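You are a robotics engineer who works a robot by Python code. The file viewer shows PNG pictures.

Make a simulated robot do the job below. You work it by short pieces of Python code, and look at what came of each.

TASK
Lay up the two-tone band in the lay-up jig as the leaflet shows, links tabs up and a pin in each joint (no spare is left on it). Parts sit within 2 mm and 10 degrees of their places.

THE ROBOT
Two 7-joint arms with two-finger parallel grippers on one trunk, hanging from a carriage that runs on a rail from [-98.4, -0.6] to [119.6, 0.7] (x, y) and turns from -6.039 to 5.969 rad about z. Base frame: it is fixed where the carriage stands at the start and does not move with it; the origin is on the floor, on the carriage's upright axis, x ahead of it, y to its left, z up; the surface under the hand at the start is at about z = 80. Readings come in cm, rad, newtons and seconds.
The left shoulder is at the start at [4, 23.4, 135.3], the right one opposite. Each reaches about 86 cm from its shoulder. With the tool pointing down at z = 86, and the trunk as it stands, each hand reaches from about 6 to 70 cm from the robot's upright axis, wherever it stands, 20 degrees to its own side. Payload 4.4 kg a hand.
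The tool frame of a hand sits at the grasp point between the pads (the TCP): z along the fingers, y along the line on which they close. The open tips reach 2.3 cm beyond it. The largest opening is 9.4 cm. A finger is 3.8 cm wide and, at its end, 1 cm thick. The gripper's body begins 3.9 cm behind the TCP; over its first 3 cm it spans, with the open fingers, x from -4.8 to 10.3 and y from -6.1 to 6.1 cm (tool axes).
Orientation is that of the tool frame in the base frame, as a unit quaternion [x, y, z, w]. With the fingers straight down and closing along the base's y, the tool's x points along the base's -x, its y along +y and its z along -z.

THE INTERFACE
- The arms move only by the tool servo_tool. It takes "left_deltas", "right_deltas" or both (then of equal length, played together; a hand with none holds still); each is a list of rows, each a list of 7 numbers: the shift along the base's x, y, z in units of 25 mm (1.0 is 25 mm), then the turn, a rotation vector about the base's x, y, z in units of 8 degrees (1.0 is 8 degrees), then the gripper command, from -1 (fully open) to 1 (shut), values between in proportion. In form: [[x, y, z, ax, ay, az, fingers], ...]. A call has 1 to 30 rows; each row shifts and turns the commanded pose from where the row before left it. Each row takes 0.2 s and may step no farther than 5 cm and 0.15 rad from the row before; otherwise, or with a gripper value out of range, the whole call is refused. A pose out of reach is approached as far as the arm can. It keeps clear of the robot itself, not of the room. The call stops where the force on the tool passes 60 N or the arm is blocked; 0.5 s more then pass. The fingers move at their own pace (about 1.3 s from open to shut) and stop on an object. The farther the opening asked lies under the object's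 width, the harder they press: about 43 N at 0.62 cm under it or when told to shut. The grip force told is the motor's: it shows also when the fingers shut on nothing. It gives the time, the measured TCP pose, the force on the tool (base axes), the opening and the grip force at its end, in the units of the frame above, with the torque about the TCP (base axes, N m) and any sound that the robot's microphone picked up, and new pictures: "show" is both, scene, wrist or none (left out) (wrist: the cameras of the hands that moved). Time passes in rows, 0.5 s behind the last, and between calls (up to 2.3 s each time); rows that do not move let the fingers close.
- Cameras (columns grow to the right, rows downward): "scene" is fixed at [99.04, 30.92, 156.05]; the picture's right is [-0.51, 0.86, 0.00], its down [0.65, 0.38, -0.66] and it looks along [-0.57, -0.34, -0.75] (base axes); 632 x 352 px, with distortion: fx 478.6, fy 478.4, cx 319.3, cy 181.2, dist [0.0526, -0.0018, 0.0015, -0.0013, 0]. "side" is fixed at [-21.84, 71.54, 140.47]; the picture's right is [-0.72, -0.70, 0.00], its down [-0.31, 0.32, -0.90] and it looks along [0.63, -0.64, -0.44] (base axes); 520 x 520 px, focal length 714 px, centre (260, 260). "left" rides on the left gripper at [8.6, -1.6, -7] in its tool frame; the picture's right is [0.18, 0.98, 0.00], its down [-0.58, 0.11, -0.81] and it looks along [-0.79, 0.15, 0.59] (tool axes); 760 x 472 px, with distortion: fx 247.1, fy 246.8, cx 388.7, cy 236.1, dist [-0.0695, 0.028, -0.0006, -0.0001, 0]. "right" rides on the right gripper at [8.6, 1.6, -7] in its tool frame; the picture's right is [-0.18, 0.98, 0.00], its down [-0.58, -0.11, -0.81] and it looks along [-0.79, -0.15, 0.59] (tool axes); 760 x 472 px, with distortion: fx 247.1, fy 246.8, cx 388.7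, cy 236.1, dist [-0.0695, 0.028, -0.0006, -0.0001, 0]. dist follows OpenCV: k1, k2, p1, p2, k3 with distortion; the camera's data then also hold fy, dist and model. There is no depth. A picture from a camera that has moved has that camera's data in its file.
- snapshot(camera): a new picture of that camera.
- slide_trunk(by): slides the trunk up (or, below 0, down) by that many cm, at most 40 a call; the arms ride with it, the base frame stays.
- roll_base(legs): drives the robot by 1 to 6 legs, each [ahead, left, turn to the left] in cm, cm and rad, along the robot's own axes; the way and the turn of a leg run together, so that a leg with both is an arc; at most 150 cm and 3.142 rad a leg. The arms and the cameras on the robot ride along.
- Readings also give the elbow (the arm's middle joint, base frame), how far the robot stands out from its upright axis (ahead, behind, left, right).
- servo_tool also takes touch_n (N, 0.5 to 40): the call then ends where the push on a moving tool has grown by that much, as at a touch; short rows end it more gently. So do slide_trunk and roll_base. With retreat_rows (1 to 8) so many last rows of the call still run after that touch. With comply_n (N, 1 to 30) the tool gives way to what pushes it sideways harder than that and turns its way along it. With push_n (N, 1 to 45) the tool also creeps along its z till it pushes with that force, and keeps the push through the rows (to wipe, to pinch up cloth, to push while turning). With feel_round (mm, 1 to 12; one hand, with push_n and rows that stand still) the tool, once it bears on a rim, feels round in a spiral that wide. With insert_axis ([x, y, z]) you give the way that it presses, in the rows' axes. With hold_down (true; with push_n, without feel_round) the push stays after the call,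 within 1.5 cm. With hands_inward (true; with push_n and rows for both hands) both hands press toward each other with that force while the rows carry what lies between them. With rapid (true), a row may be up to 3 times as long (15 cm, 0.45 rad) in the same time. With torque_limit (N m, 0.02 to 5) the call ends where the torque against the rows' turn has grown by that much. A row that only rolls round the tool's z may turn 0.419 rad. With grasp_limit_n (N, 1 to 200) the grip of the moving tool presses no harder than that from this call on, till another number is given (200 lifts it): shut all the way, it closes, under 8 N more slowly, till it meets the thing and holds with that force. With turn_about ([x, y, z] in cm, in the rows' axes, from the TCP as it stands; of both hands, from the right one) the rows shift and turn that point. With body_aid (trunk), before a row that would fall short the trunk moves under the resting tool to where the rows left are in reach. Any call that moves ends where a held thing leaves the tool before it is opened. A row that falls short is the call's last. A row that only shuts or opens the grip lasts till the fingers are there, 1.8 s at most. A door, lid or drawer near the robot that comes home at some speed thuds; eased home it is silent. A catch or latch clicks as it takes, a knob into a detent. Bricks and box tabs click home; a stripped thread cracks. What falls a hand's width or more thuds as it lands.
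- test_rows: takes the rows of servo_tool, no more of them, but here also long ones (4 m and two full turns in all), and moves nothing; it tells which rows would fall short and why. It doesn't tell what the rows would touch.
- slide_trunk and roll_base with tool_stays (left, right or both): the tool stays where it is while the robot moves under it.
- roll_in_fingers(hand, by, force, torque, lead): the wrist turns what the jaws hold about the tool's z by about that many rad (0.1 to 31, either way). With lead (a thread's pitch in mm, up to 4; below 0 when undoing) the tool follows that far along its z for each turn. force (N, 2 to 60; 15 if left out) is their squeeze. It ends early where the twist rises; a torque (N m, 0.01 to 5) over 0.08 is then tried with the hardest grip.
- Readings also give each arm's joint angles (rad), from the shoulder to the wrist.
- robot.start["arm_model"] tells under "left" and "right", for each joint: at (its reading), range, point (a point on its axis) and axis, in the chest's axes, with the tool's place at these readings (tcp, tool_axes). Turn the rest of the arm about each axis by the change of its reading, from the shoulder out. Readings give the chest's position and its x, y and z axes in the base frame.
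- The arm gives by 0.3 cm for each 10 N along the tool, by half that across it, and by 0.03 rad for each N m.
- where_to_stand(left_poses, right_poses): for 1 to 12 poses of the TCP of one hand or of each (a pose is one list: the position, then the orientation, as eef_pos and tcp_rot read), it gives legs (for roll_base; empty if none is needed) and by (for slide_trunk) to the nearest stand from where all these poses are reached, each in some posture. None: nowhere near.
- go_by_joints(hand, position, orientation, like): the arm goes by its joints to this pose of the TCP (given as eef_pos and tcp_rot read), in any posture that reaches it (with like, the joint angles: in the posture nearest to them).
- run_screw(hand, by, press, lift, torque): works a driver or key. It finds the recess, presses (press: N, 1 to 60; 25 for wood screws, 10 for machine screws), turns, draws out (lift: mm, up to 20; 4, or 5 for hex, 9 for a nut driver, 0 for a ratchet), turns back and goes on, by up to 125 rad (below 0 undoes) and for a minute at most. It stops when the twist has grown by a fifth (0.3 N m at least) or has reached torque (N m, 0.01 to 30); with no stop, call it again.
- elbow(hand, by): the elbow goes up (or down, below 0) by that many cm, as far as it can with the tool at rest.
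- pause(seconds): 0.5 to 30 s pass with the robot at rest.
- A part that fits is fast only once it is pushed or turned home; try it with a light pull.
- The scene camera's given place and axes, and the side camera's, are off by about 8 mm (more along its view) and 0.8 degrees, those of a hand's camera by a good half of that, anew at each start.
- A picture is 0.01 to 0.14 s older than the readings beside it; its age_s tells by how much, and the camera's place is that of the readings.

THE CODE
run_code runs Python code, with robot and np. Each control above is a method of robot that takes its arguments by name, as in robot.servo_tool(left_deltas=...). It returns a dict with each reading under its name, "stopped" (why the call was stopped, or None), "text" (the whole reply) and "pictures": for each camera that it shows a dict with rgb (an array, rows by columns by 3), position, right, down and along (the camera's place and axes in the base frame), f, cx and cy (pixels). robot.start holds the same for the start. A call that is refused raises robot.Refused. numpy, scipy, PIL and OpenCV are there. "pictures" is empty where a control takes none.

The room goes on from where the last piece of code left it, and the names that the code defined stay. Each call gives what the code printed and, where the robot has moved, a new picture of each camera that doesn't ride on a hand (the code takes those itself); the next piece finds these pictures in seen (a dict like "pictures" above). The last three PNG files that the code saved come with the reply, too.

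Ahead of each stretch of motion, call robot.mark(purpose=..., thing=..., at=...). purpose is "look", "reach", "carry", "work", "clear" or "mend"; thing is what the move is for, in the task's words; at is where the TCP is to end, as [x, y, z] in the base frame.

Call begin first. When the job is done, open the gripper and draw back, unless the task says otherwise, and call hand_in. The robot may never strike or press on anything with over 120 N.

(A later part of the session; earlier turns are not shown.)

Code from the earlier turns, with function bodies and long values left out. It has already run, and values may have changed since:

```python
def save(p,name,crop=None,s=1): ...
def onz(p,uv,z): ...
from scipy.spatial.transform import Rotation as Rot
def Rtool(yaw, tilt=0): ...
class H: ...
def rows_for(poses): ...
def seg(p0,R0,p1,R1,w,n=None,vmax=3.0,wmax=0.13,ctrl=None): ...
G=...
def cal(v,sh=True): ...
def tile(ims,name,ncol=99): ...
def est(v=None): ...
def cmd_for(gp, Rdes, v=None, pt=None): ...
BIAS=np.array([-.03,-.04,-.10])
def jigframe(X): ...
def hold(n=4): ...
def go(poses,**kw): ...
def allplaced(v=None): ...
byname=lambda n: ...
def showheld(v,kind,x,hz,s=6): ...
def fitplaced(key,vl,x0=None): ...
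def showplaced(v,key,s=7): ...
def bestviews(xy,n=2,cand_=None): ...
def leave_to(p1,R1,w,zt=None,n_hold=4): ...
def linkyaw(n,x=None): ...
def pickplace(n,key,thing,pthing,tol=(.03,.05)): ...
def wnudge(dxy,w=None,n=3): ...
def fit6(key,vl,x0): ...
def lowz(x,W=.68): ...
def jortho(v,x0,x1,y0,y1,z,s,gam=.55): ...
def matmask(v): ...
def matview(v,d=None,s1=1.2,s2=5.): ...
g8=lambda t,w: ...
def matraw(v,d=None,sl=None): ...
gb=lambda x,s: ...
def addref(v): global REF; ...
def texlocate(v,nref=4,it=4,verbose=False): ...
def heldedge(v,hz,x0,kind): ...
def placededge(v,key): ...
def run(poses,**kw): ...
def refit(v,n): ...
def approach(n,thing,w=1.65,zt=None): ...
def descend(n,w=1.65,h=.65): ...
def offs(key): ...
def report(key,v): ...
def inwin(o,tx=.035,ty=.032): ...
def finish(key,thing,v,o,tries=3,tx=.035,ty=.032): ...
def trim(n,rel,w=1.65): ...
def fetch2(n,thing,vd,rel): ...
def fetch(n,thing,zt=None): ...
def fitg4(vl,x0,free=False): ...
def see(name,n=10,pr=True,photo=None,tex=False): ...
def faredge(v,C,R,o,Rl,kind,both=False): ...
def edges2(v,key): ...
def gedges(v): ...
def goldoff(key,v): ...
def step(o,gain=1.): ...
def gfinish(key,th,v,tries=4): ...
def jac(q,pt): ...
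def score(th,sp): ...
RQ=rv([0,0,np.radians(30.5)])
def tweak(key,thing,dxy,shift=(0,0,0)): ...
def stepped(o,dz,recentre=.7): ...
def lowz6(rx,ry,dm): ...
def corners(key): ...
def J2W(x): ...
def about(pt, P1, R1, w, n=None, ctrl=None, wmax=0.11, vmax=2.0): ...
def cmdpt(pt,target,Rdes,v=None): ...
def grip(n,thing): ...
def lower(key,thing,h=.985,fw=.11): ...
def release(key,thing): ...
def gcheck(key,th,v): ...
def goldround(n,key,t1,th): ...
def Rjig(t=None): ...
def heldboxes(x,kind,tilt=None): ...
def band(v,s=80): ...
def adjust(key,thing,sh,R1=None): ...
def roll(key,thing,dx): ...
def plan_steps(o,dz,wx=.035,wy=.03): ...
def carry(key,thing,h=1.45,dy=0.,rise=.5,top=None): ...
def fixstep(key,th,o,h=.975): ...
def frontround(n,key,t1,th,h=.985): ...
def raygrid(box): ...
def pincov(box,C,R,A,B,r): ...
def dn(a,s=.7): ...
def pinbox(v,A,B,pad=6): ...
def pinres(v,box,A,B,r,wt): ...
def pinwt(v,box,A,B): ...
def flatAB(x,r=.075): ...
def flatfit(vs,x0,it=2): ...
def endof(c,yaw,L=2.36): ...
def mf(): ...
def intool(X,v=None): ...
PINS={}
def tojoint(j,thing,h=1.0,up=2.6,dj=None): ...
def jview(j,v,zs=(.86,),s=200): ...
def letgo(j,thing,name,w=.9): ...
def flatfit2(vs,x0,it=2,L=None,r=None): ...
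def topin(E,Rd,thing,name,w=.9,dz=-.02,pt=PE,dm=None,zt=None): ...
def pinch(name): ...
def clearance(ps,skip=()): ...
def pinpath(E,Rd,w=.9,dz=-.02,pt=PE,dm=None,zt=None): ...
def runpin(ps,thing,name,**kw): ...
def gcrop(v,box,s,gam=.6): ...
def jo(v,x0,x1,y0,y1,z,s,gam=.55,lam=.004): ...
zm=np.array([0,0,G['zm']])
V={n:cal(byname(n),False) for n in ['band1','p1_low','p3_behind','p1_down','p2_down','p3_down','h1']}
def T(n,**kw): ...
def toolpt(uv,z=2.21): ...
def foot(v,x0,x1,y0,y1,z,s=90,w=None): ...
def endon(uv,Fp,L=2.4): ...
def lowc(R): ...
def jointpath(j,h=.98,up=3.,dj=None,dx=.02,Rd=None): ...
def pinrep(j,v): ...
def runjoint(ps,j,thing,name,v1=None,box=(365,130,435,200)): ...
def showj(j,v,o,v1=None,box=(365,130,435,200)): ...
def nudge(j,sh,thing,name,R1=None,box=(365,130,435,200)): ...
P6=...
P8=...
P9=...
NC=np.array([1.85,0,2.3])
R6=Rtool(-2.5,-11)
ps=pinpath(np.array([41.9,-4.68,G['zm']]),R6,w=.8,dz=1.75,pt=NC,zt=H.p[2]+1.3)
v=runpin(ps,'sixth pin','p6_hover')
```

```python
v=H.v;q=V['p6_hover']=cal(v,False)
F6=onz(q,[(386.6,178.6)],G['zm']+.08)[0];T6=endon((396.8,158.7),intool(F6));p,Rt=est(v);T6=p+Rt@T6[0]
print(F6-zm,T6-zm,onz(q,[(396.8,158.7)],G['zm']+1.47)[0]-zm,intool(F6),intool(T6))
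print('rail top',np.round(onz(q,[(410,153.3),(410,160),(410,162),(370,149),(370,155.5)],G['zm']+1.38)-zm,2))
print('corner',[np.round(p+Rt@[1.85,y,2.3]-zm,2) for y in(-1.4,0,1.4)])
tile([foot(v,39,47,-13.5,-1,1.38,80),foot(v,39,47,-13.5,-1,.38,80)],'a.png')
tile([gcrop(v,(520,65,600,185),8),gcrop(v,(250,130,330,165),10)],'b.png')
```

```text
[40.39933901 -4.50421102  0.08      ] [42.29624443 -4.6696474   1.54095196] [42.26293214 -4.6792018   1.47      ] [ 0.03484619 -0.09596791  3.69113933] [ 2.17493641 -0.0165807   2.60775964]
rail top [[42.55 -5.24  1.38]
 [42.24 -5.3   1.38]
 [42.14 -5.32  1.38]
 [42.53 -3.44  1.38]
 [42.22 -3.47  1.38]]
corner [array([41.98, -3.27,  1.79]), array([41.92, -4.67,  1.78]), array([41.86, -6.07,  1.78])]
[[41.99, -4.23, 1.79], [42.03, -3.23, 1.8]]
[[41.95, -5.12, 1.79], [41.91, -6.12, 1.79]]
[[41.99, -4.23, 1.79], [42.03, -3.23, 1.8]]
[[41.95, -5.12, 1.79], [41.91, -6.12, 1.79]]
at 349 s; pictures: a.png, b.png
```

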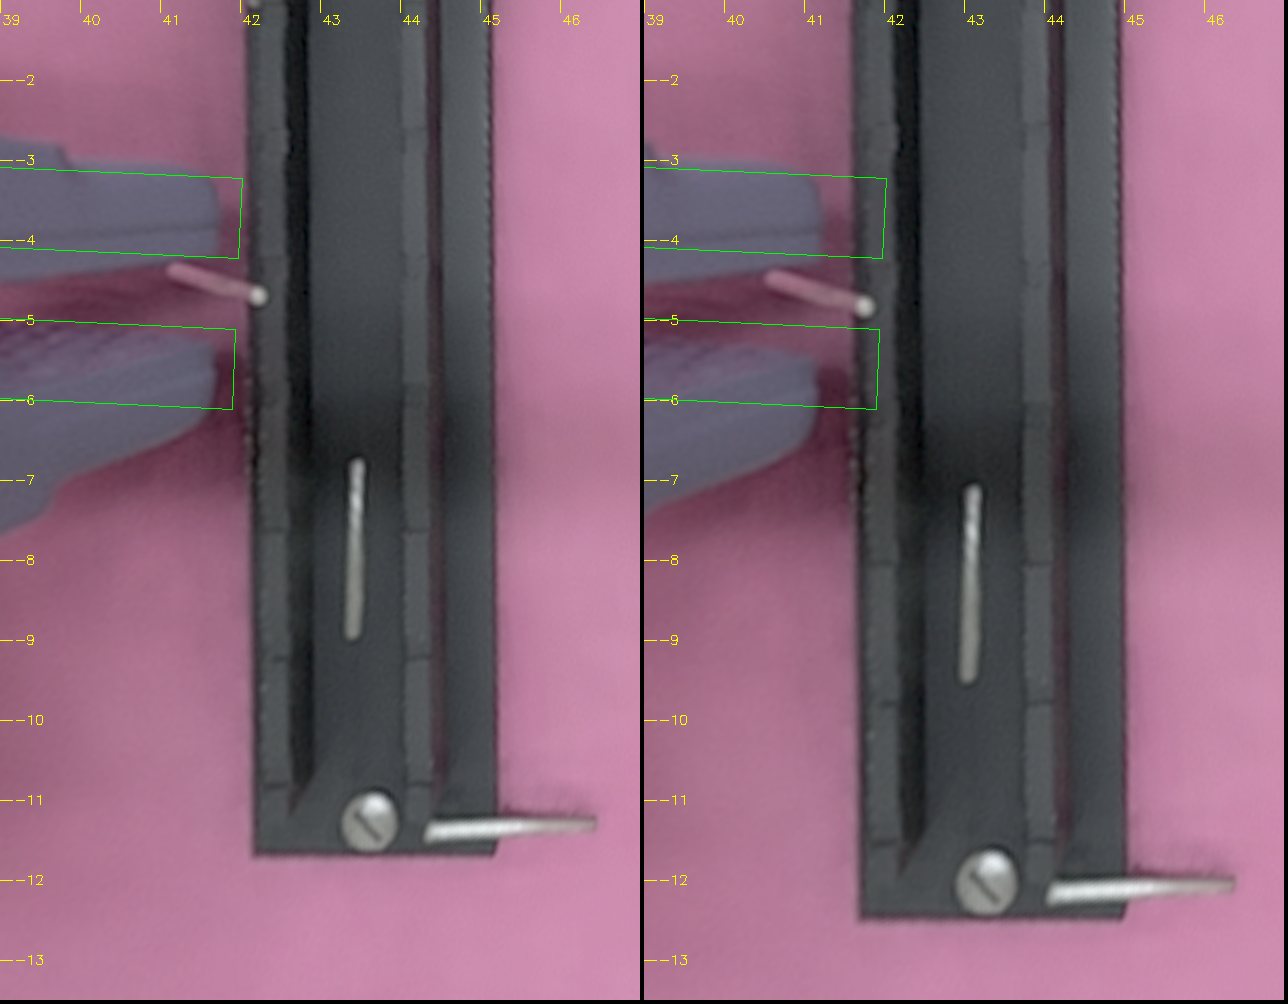

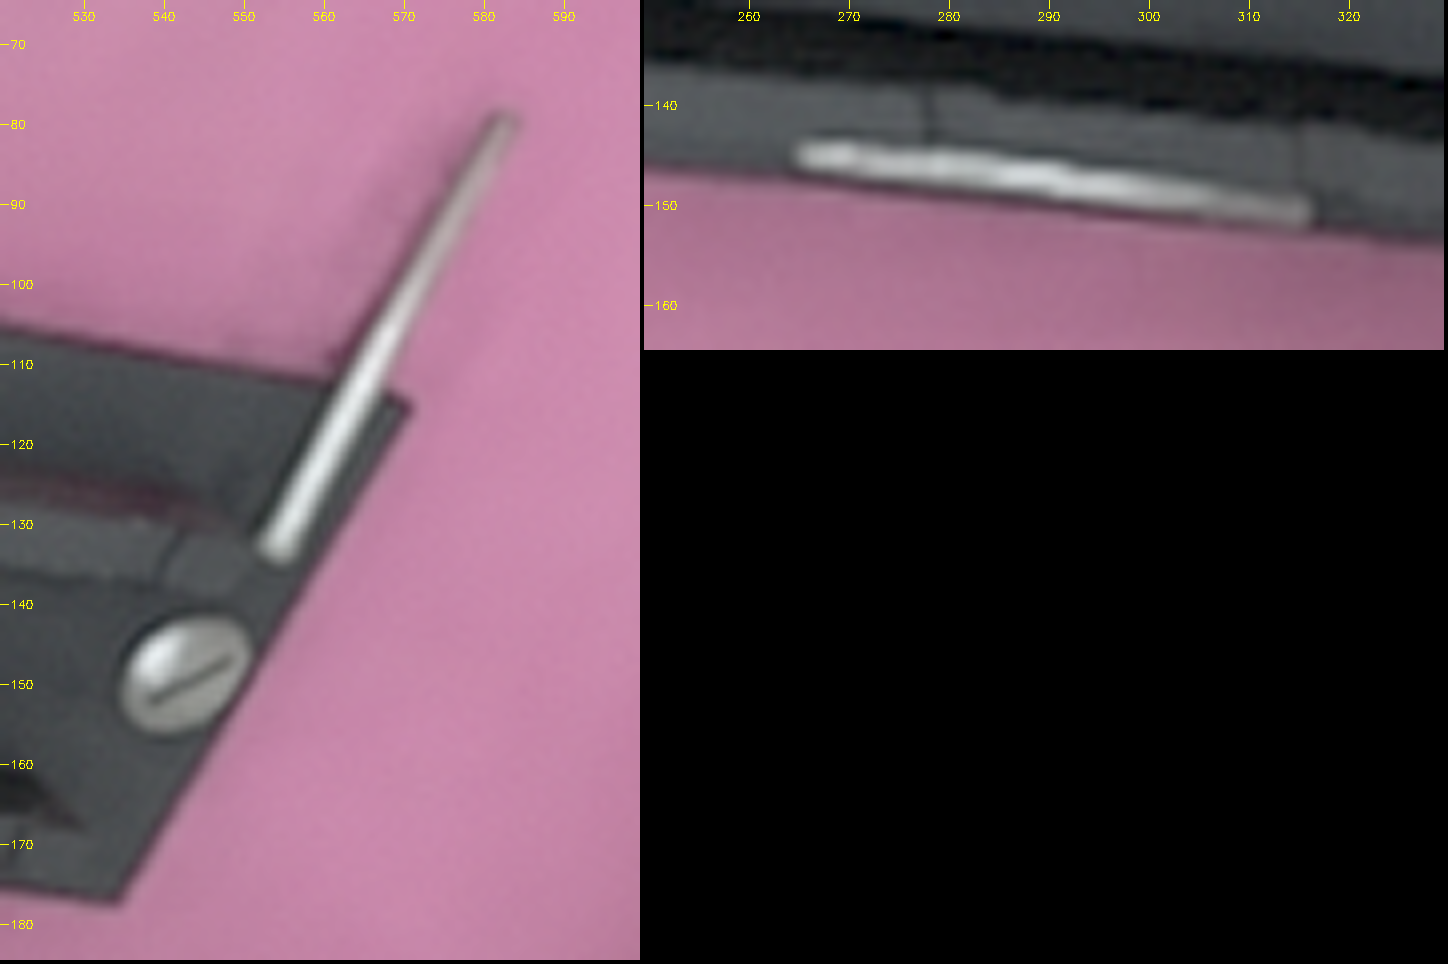

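```python
p0=H.p.copy();p1=p0+[-.02,.03,-.84];robot.mark(purpose='reach',thing='sixth pin',at=[float(a) for a in p1])
go(seg(p0,H.R,p1,H.R,.8,n=4)+hold(4));print(mf())
v0=see('p6_down',tex=True,n=16);p,Rt=est(v0);print('corner',np.round(p+Rt@NC-zm,3),np.round(intool(F6),3),np.round(intool(T6),3))
ims=[gcrop(v0,(360,140,440,220),9)]
if abs(mf()[2])<1 and abs(intool((F6+3*T6)/4)[1])<.13:
    go([(None,None,.09)]+hold(4));v1=see('p6_shut',tex=True,n=20);ims.append(gcrop(v1,(360,140,440,220),9))
tile(ims,'e.png')
```

```text
t 350.5  w 0.89 gf 0.1 F [0.3, -0.5, 0.5]
[ 0.15 -0.14 -0.05]
p6_down d [-0.203, 0.005, 0.056] [-0.29, 0.34, -0.06] GP [41.247, -4.609, 80.962] None
corner [41.836 -4.634  0.933] [ 0.276 -0.067  2.872] [2.416 0.014 1.788]
 t 352.1  w 0.0 gf 43.0 F [-0.2, 0.8, 0.9]
p6_shut d [-0.177, -0.006, 0.051] [-0.22, 0.32, -0.02] GP [41.274, -4.617, 80.957] None
at 352 s; pictures: scene, side, e.png
```

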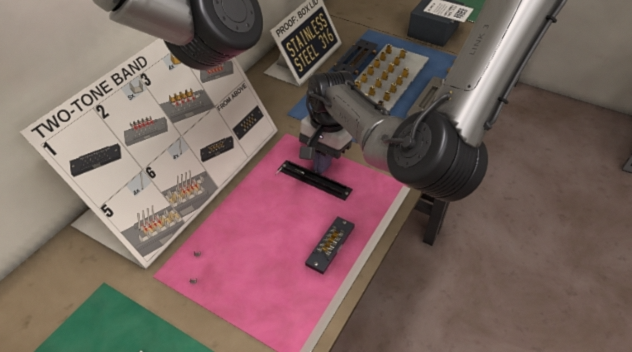

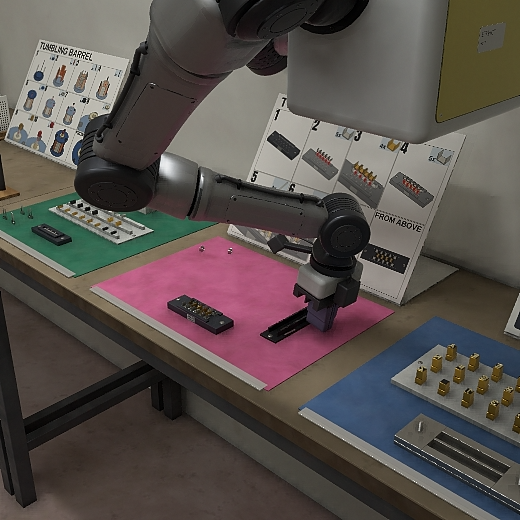

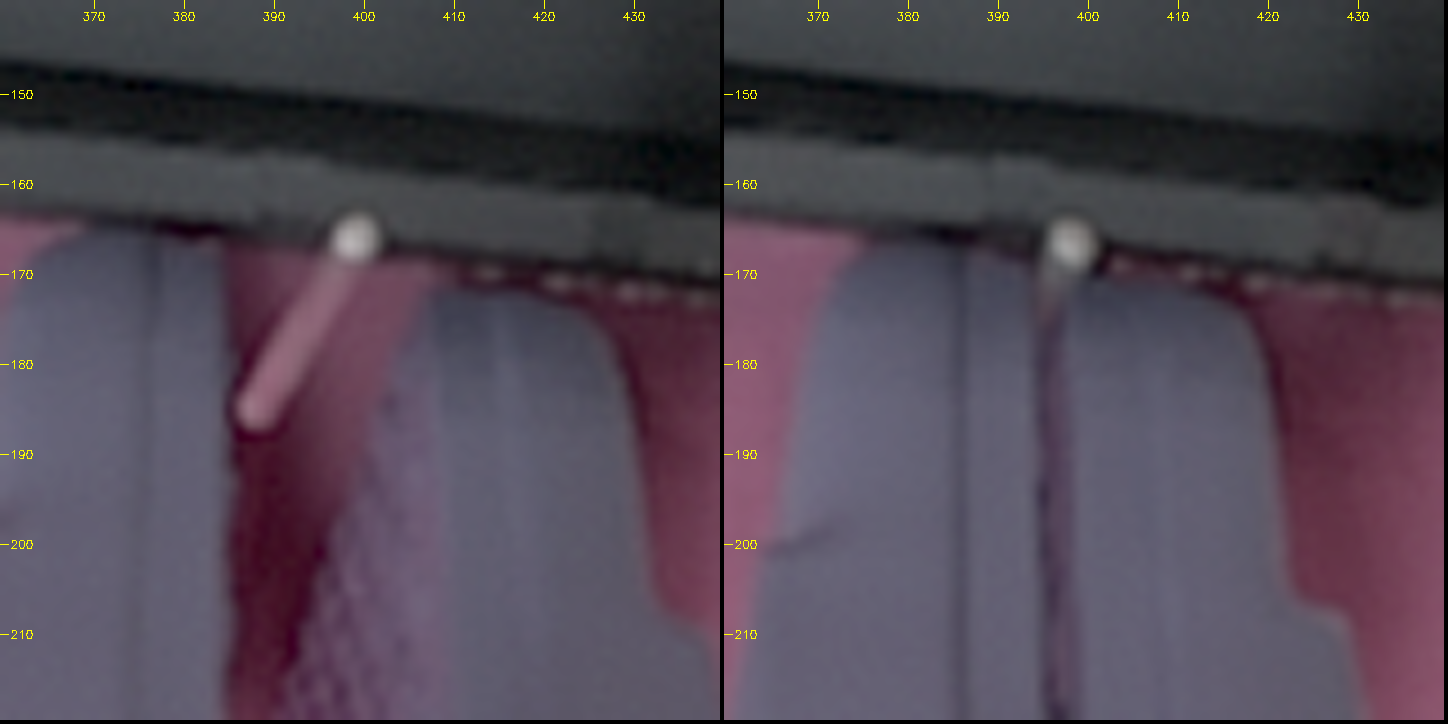

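```python
H.pin=np.array([1.32,0,2.33]);H.pt=26.9;DJ=np.array([-.2,.09,.03])
ps=jointpath(5,h=1.02,up=3.6);print(len(ps),clearance(ps[3:-4]),robot.test_rows(left_deltas=rows_for(ps))['text'][:200])
lo=[round(min(jigframe(p+BIAS+DJ+R.apply(H.pin+s*1.2*np.array([np.cos(np.radians(H.pt)),0,-np.sin(np.radians(H.pt))])))[2] for s in(-1,1)),2) for p,R,w in ps];print(lo)
v,o=runjoint(ps,5,'sixth pin','p6_low',v1,box=(365,140,435,210))
```

```text
22 {'rail': np.float64(0.25), 'base': np.float64(0.69), 'jig': np.float64(1.15), 'tabs': np.float64(0.57)} every row is in reach
[np.float64(-1.02), np.float64(-0.77), np.float64(-0.65), np.float64(-0.35), np.float64(0.1), np.float64(0.6), np.float64(1.11), np.float64(1.57), np.float64(1.96), np.float64(2.26), np.float64(2.46), np.float64(2.55), np.float64(2.54), np.float64(2.45), np.float64(2.29), np.float64(2.08), np.float64(1.85), np.float64(1.64), np.float64(1.47), np.float64(1.34), np.float64(1.26), np.float64(1.23)]
 t 357.6  w 0.0 gf 43.3 F [0.1, 0.1, 0.1]
[ 0.06  0.01 -0.03]
p6_low pin-joint dx -0.001 dy -0.072 axis z 1.259 tips 1.042 yaw -0.03 pitch -0.51 d [-0.21  0.04  0.06] (1.46, 5)
at 358 s; pictures: scene, side, a.png
```

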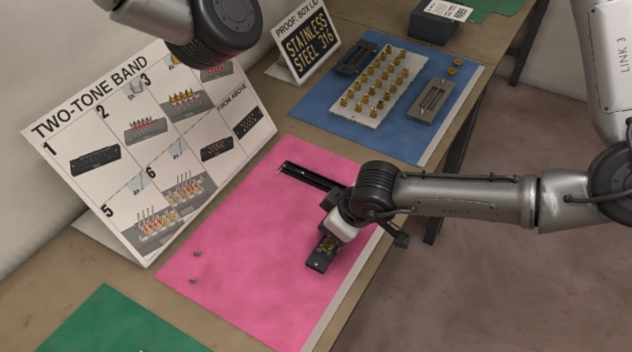

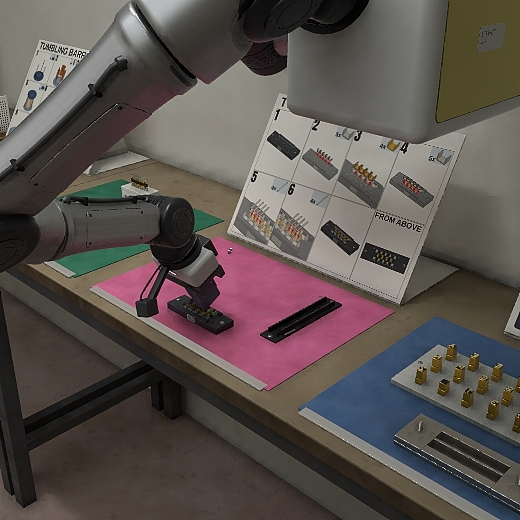

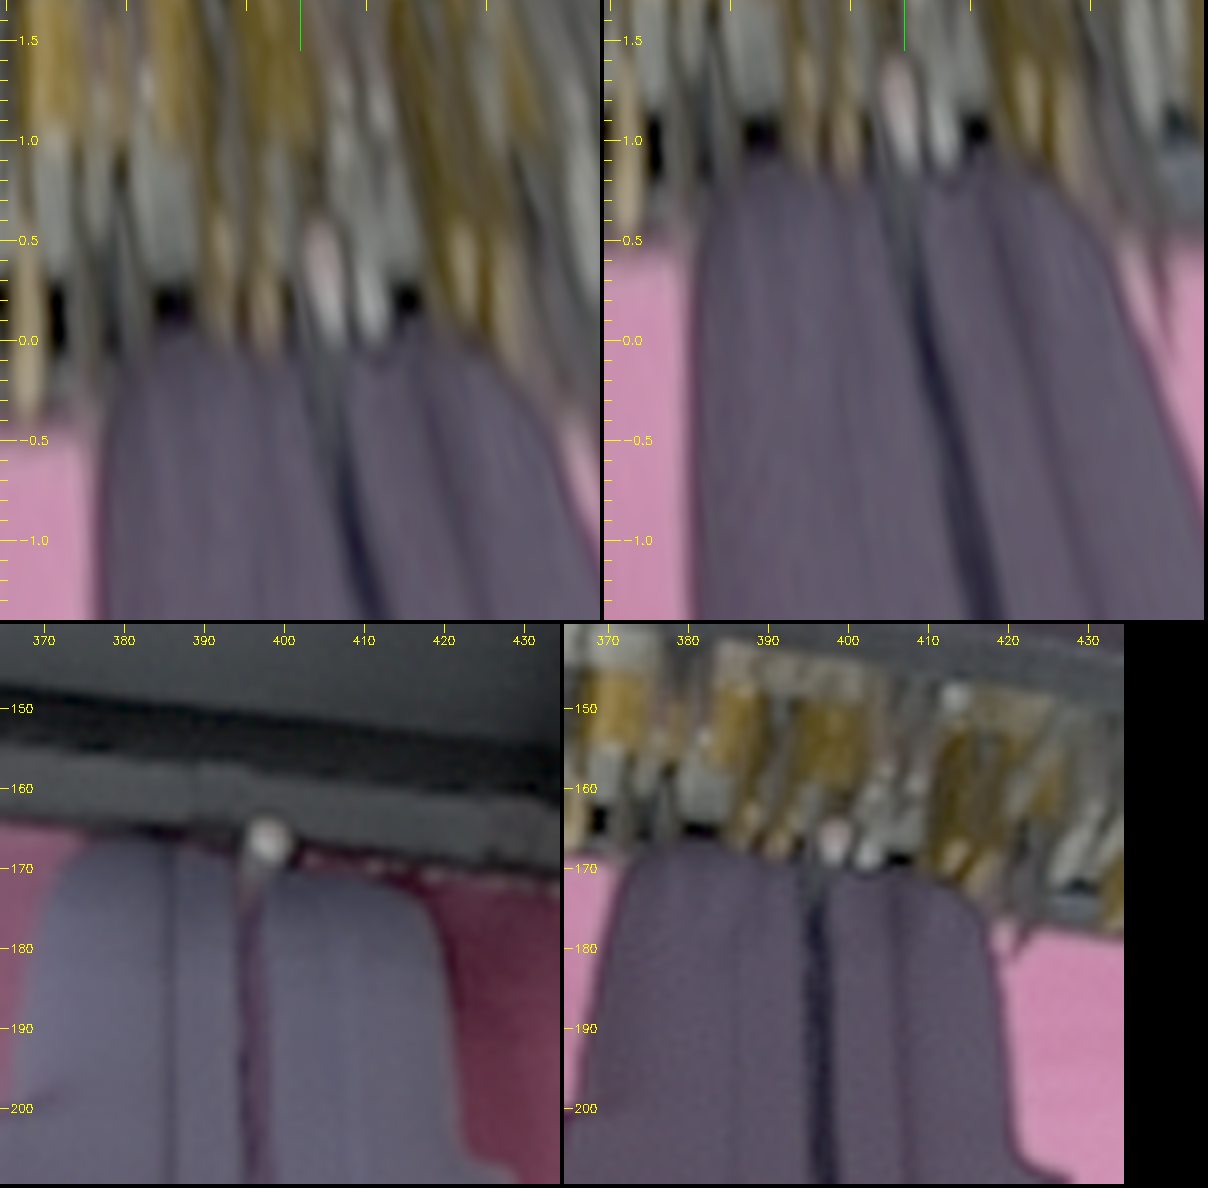

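```python
v=letgo(5,'sixth pin','p6_open',w=1.1);v=see('p6_open2',n=30,pr=False)
tile([jo(v,-2.6,1.2,-1.6,1.6,.24,230),gcrop(v,(365,125,435,205),9,.5)],'a.png')
```

```text
t 359.0  w 1.09 gf 0.0 F [-0.5, -0.4, -0.4]
p6_open d [-0.213, 0.041, 0.054] [-0.52, 0.21, -0.01] GP [54.735, 6.571, 82.624] (1.46, 3)
at 359 s; pictures: scene, side, a.png
```

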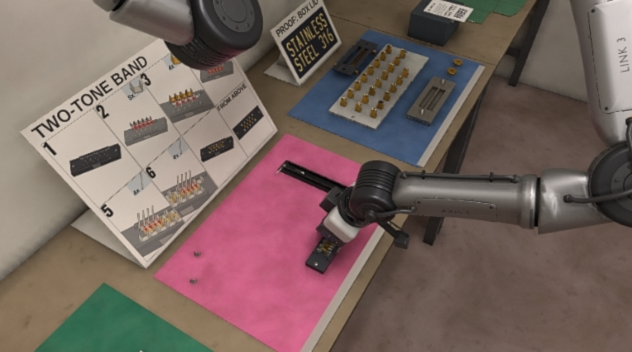

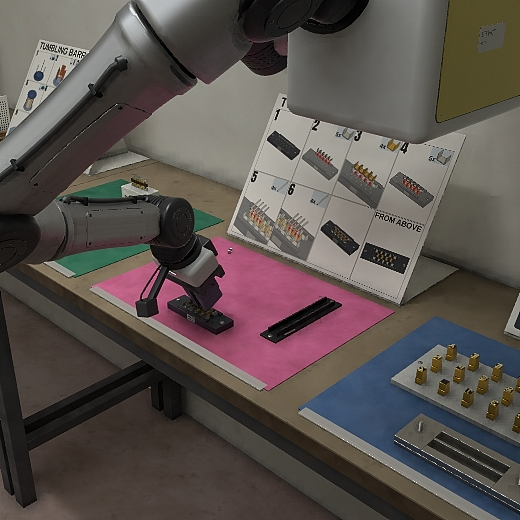

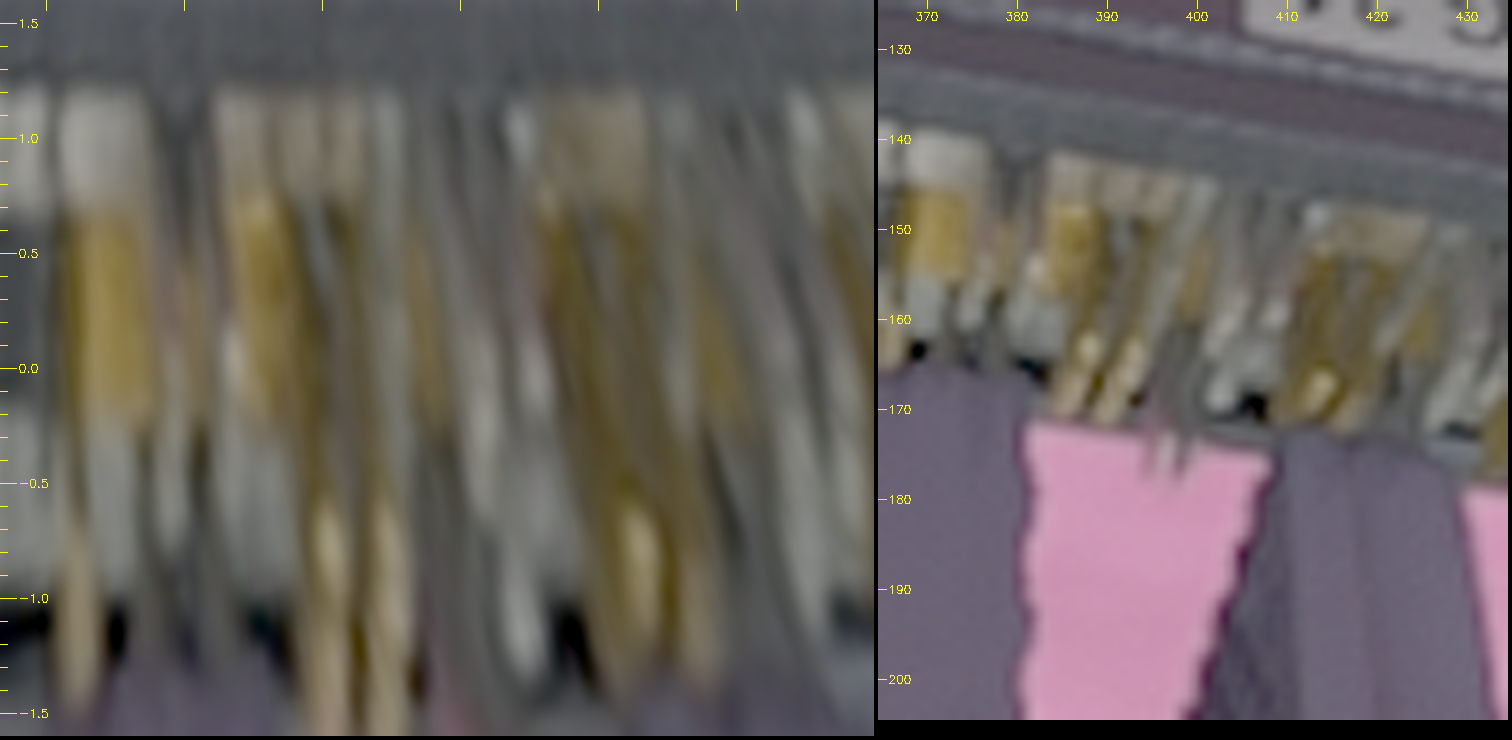

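```python
PINS[5]='P6'
vh=byname('p6_hover');q=V['p6_hover'];p,Rt=est(vh)
F8=onz(q,[(582.8,79.3)],G['zm']+.09)[0];T8=[p+Rt@a for a in endon((554.3,133.3),intool(F8,vh))];print(F8-zm,[np.round(a-zm,3) for a in T8])
P8=(T('P8 top',p6_hover=(554.3,133.3),p4_hover=(551,264.8),p5_hover=(520.3,252.3),p1_down=(236.5,265)),T('P8 foot',p6_hover=(582.8,79.3),p4_hover=(577.3,250.7),p5_hover=(548.3,238.5),p1_down=(268.5,266.5)))
print('base corner',np.round(onz(q,[(571,115.7),(534.3,178),(520,104.7)],G['zm']+.38)-zm,2),'rail end',np.round(onz(q,[(552,131.7),(547.5,139),(540,130)],G['zm']+1.38)-zm,2))
print('P9',np.round(onz(q,[(264.7,145),(316.3,150.7)],G['zm']+.48)-zm,3))
```

```text
[ 46.34567033 -12.26992647   0.09      ] [array([ 44.3  , -11.588,   1.144]), array([ 43.969, -12.546,  -0.098])]
P8 top [ 44.292 -11.893   0.695] 2.5
P8 foot [ 46.339 -12.37   -0.037] 1.1
base corner [[ 44.96 -12.49   0.38]
 [ 41.67 -12.5    0.38]
 [ 45.04  -9.85   0.38]] rail end [[ 44.41 -11.26   1.38]
 [ 44.08 -11.24   1.38]
 [ 44.4  -10.67   1.38]]
P9 [[41.756  1.514  0.48 ]
 [41.741 -0.901  0.48 ]]
at 359 s; pictures: none, as the robot has not moved
```

```python
DM=np.array([-.15,.0,.04])
ps=pinpath(np.array([46.35,-12.27,G['zm']]),Rtool(160,0),w=.8,dz=.9,pt=np.array([1.25,0,2.3]),zt=H.p[2]+1.3)
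print(len(ps),clearance(ps[2:]),robot.test_rows(left_deltas=rows_for(ps))['text'][:200])
v=runpin(ps,'seventh pin','p8_hover')
tile([gcrop(v,(340,80,470,210),7)],'a.png');save(cal(v),'b.png',s=2)
```

```text
22 {'rail': np.float64(1.46), 'base': np.float64(0.76), 'jig': np.float64(0.82), 'tabs': np.float64(0.24)} every row is in reach
 t 364.5  w 0.72 gf 0.0 F [0.6, 0.0, 1.4]
p8_hover d [-0.174, -0.071, 0.019] [-0.5, -0.22, -0.02] GP [46.334, -12.343, 81.016] None
F [-0.09 -0.08  0.01] tips [np.float64(0.873), np.float64(0.879), np.float64(0.886)]
at 365 s; pictures: scene, side, a.png, b.png
```

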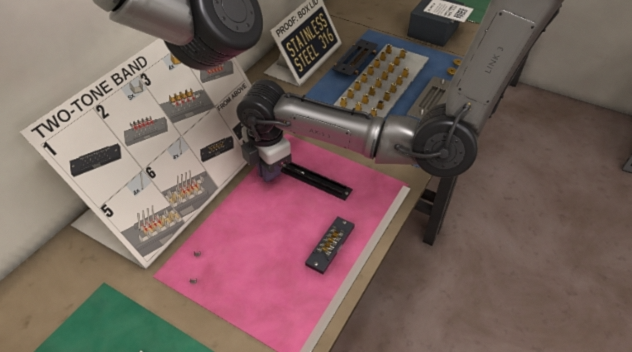

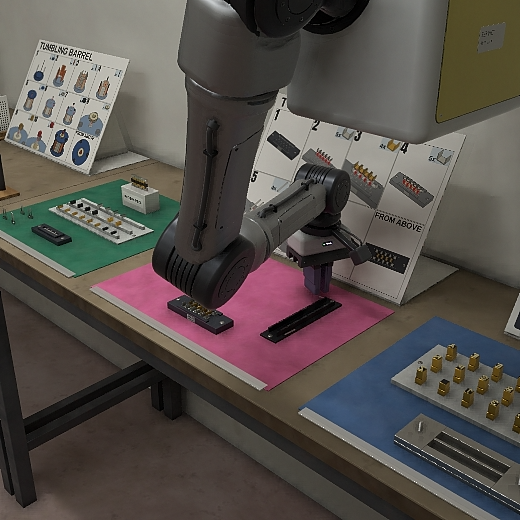

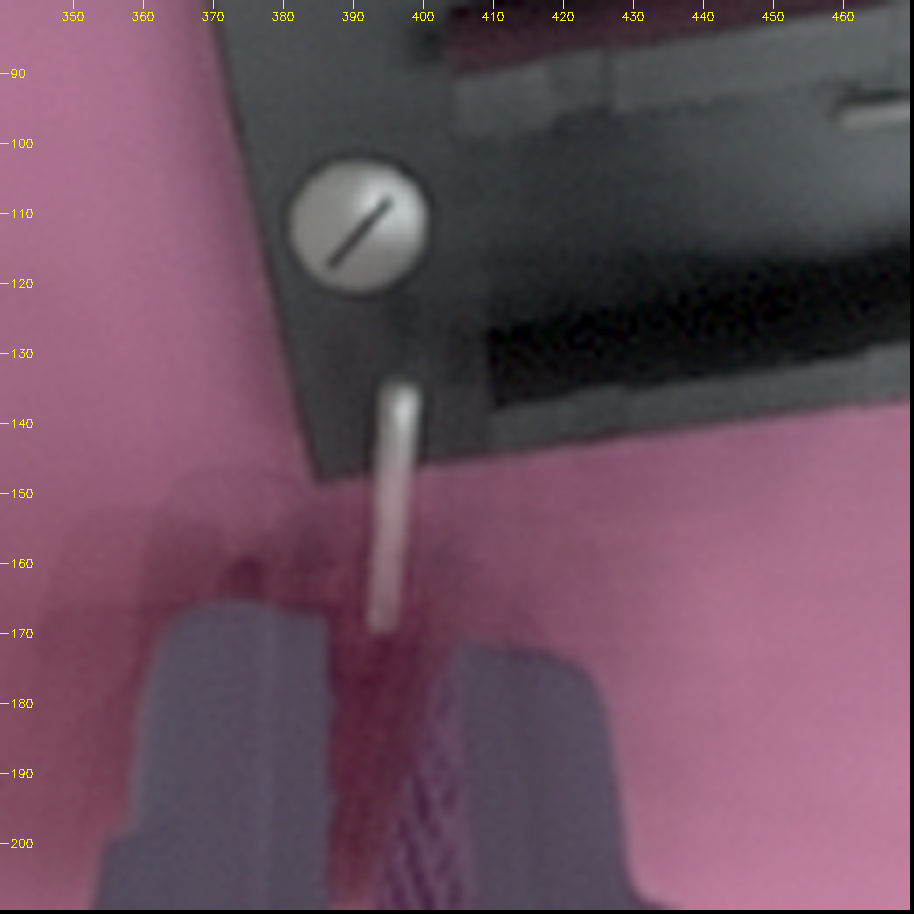

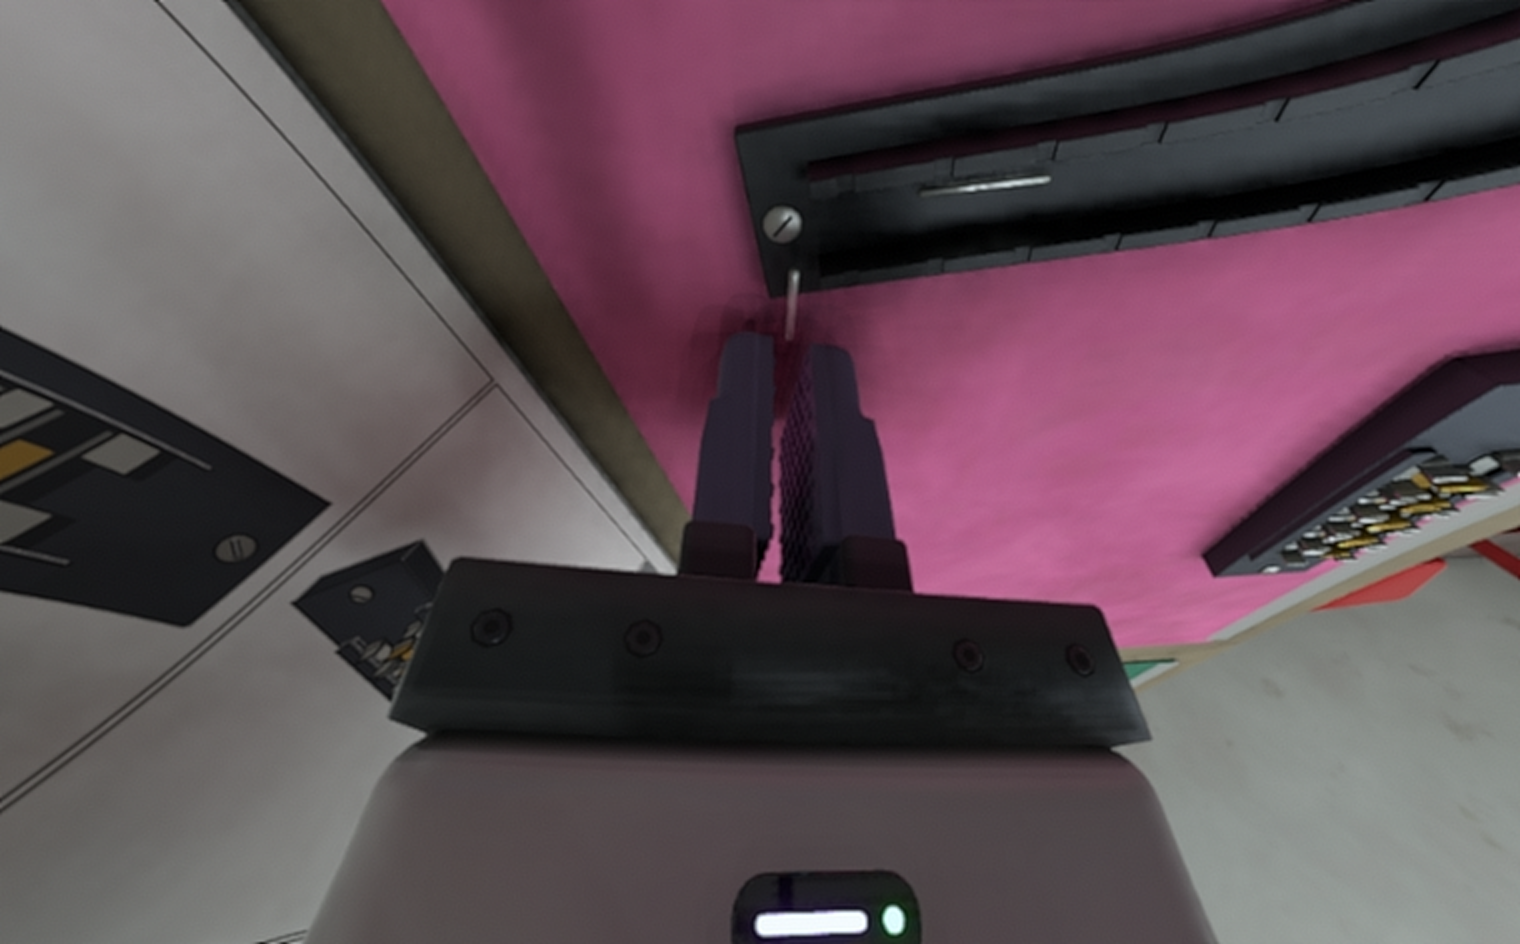

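```python
v=H.v;q=V['p8_hover']=cal(v,False)
P8=(T('top',p6_hover=(554.3,133.3),p8_hover=(396.8,135.7)),T('foot',p6_hover=(582.8,79.3),p8_hover=(394.1,169)))
F8=onz(q,[(394.1,169)],G['zm']+.1)[0];T8=endon((396.8,135.7),intool(F8));p,Rt=est(v);T8=p+Rt@T8[0]
for a,b in(P8,(T8,F8)): d=a-b;print(np.round(a-zm,2),np.round(b-zm,2),np.round([np.linalg.norm(d),np.degrees(np.arctan2(d[1],d[0])),np.degrees(np.arcsin(d[2]/np.linalg.norm(d)))],2),np.round(intool(b),2))
print(np.round(onz(q,[(385,148.3),(402,145.7)],G['zm']+.38)-zm,2))
```

```text
top [ 44.2   -11.879   0.768] 0.0
foot [ 46.357 -12.277   0.109] 0.6
[ 44.2  -11.88   0.77] [ 46.36 -12.28   0.11] [  2.29 169.55  16.71] [1.25 0.07 3.07]
[ 44.14 -11.87   0.86] [ 46.38 -12.29   0.1 ] [  2.4 169.4  18.4] [1.22 0.06 3.08]
[[ 44.97 -12.5    0.38]
 [ 44.95 -11.74   0.38]]
at 365 s; pictures: none, as the robot has not moved
```

```python
p1,R1=cmd_for([46.37,-12.283,G['zm']-.05],Rtool(169.5),pt=np.array([1.2,0,2.3]))
robot.mark(purpose='reach',thing='seventh pin',at=[float(a) for a in p1])
pt=np.array([1.5,0,2.3]);a0=H.p+H.R.apply(pt);a1=p1+R1.apply(pt)
ps=[(a0+(a1-a0)*[sx,sx,sz]-R.apply(pt),R,.8) for sx,sz in((.25,.05),(.7,.25),(1,.55),(1,.82),(1,.96),(1,1)) for R in[Rot.from_rotvec((R1*H.R.inv()).as_rotvec()*sx)*H.R]]
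go(ps+hold(4));print(mf())
v0=see('p8_down',tex=True,n=16);p,Rt=est(v0);print('tips',[round((p+Rt@[x,0,2.3])[2]-G['zm'],3) for x in (1.79,0,-1.79)],[np.round(intool(a),2) for a in P8])
ims=[gcrop(v0,(360,120,440,200),9)]
if .8<mf()[2]<6 and max(abs(intool(a)[1]) for a in P8)<.15:
    go([(None,None,.09)]+hold(4));v1=see('p8_shut',tex=True,n=20);ims.append(gcrop(v1,(360,120,440,200),9))
tile(ims,'e.png')
```

```text
t 366.6  w 0.72 gf 0.1 F [0.1, -0.1, 2.7]
[0.25 0.77 2.18]
p8_down d [-0.167, -0.039, 0.082] [-0.32, -0.16, 0.23] GP [46.322, -12.242, 80.156] None
tips [np.float64(0.017), np.float64(0.013), np.float64(0.009)] [array([ 3.4 , -0.02,  1.55]), array([ 1.21, -0.03,  2.21])]
 t 369.0  w 0.07 gf 2.1 F [-0.3, -0.5, 0.1]
p8_shut d [-0.162, -0.063, 0.088] [-0.33, -0.04, 0.23] GP [46.323, -12.267, 80.164] None
at 369 s; pictures: scene, side, e.png
```

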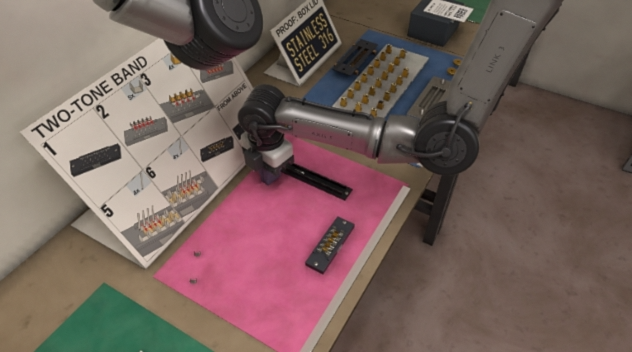

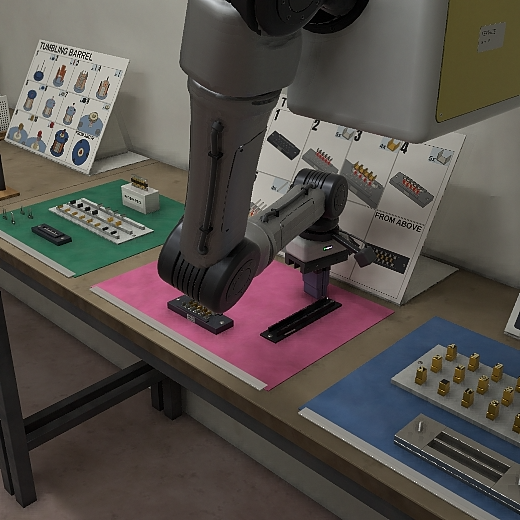

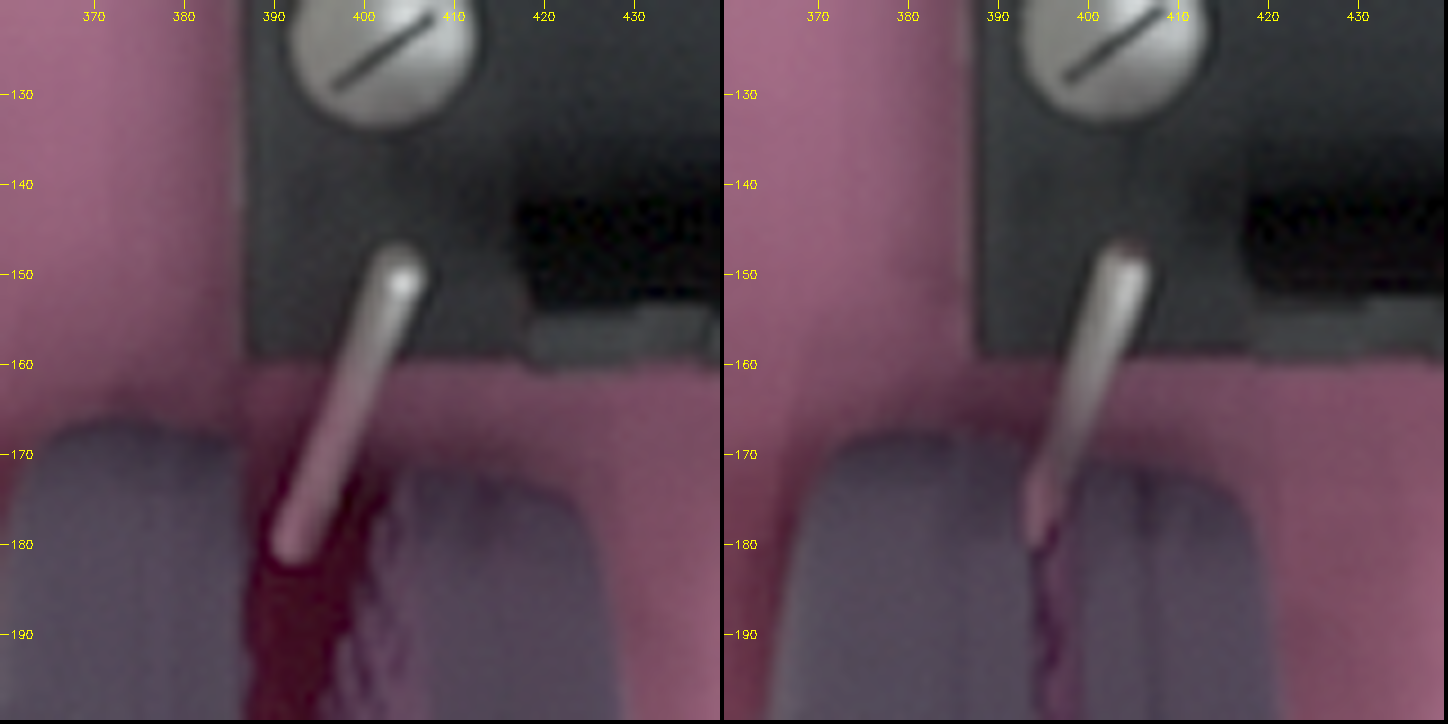

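```python
H.pin=np.array([2.35,-.01,1.85]);H.pt=15.5;DJ=np.array([-.2,.08,.03])
ps=jointpath(6,h=1.0,up=3.2);print(len(ps),clearance(ps[3:-4]),robot.test_rows(left_deltas=rows_for(ps))['text'][:200])
v,o=runjoint(ps,6,'seventh pin','p8_low',v1)
tile([jo(v,-3.2,2.6,-1.6,1.6,.24,230)],'b.png')
```

```text
20 {'rail': np.float64(1.43), 'base': np.float64(0.62), 'jig': np.float64(1.27), 'tabs': np.float64(0.69)} every row is in reach
 t 374.1  w 0.05 gf 42.8 F [0.8, 0.2, -0.3]
[-0.17  0.27 -0.21]
p8_low pin-joint dx -0.008 dy -0.224 axis z 1.232 tips 0.938 yaw -0.18 pitch -0.54 d [-0.22 -0.12 -0.02] (1.4, 3)
at 374 s; pictures: scene, side, a.png, b.png
```

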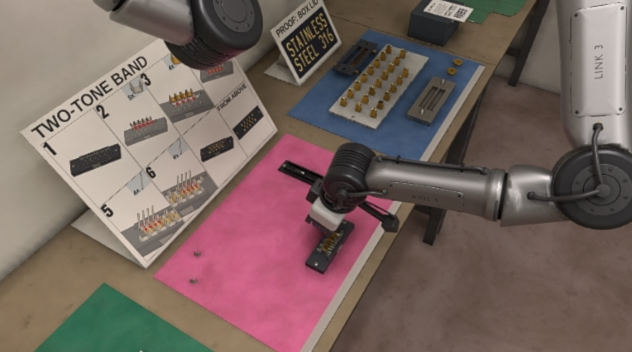

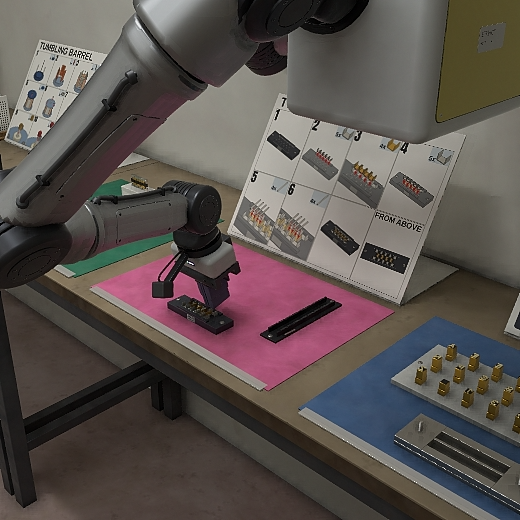

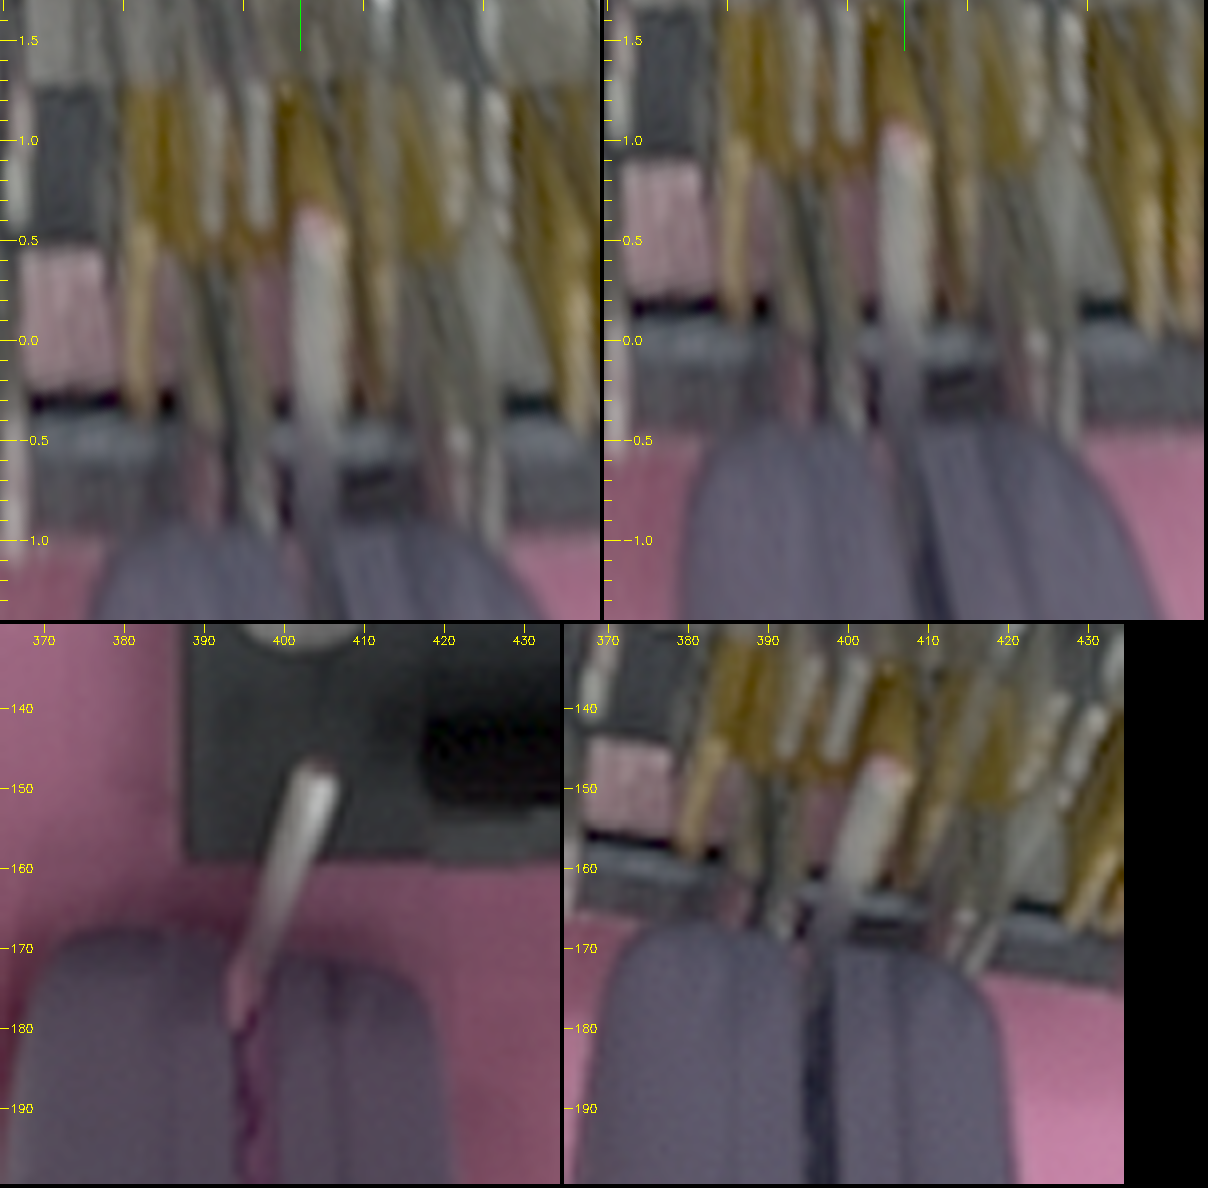

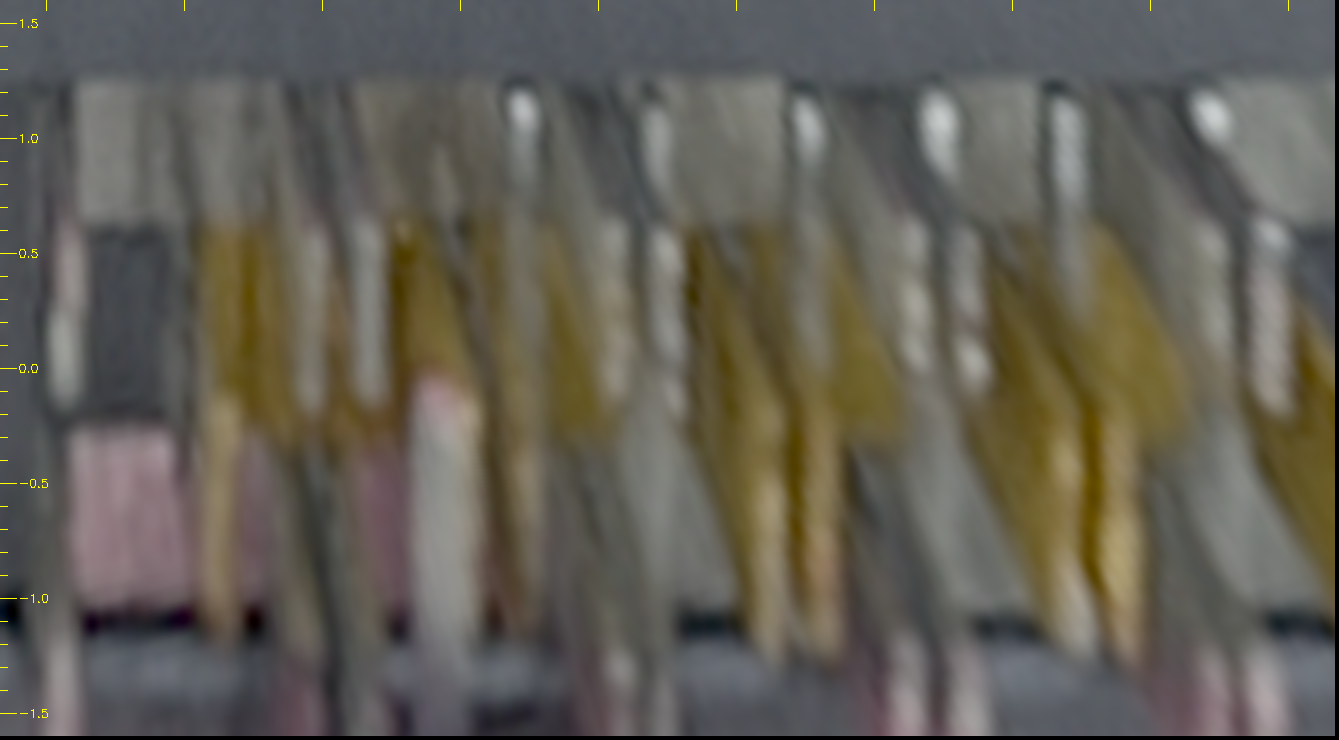

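```python
v,o=nudge(6,RQ@[.095,.18,.03],'seventh pin','p8_adj')
```

```text
t 375.4  w 0.05 gf 42.4 F [0.3, 0.2, 0.8]
[ 0.22 -0.19  0.01]
p8_adj pin-joint dx -0.028 dy 0.000 axis z 1.327 tips 1.032 yaw -0.16 pitch -0.49 d [-0.23 -0.1   0.04] (1.36, 3)
at 375 s; pictures: scene, side, a.png
```

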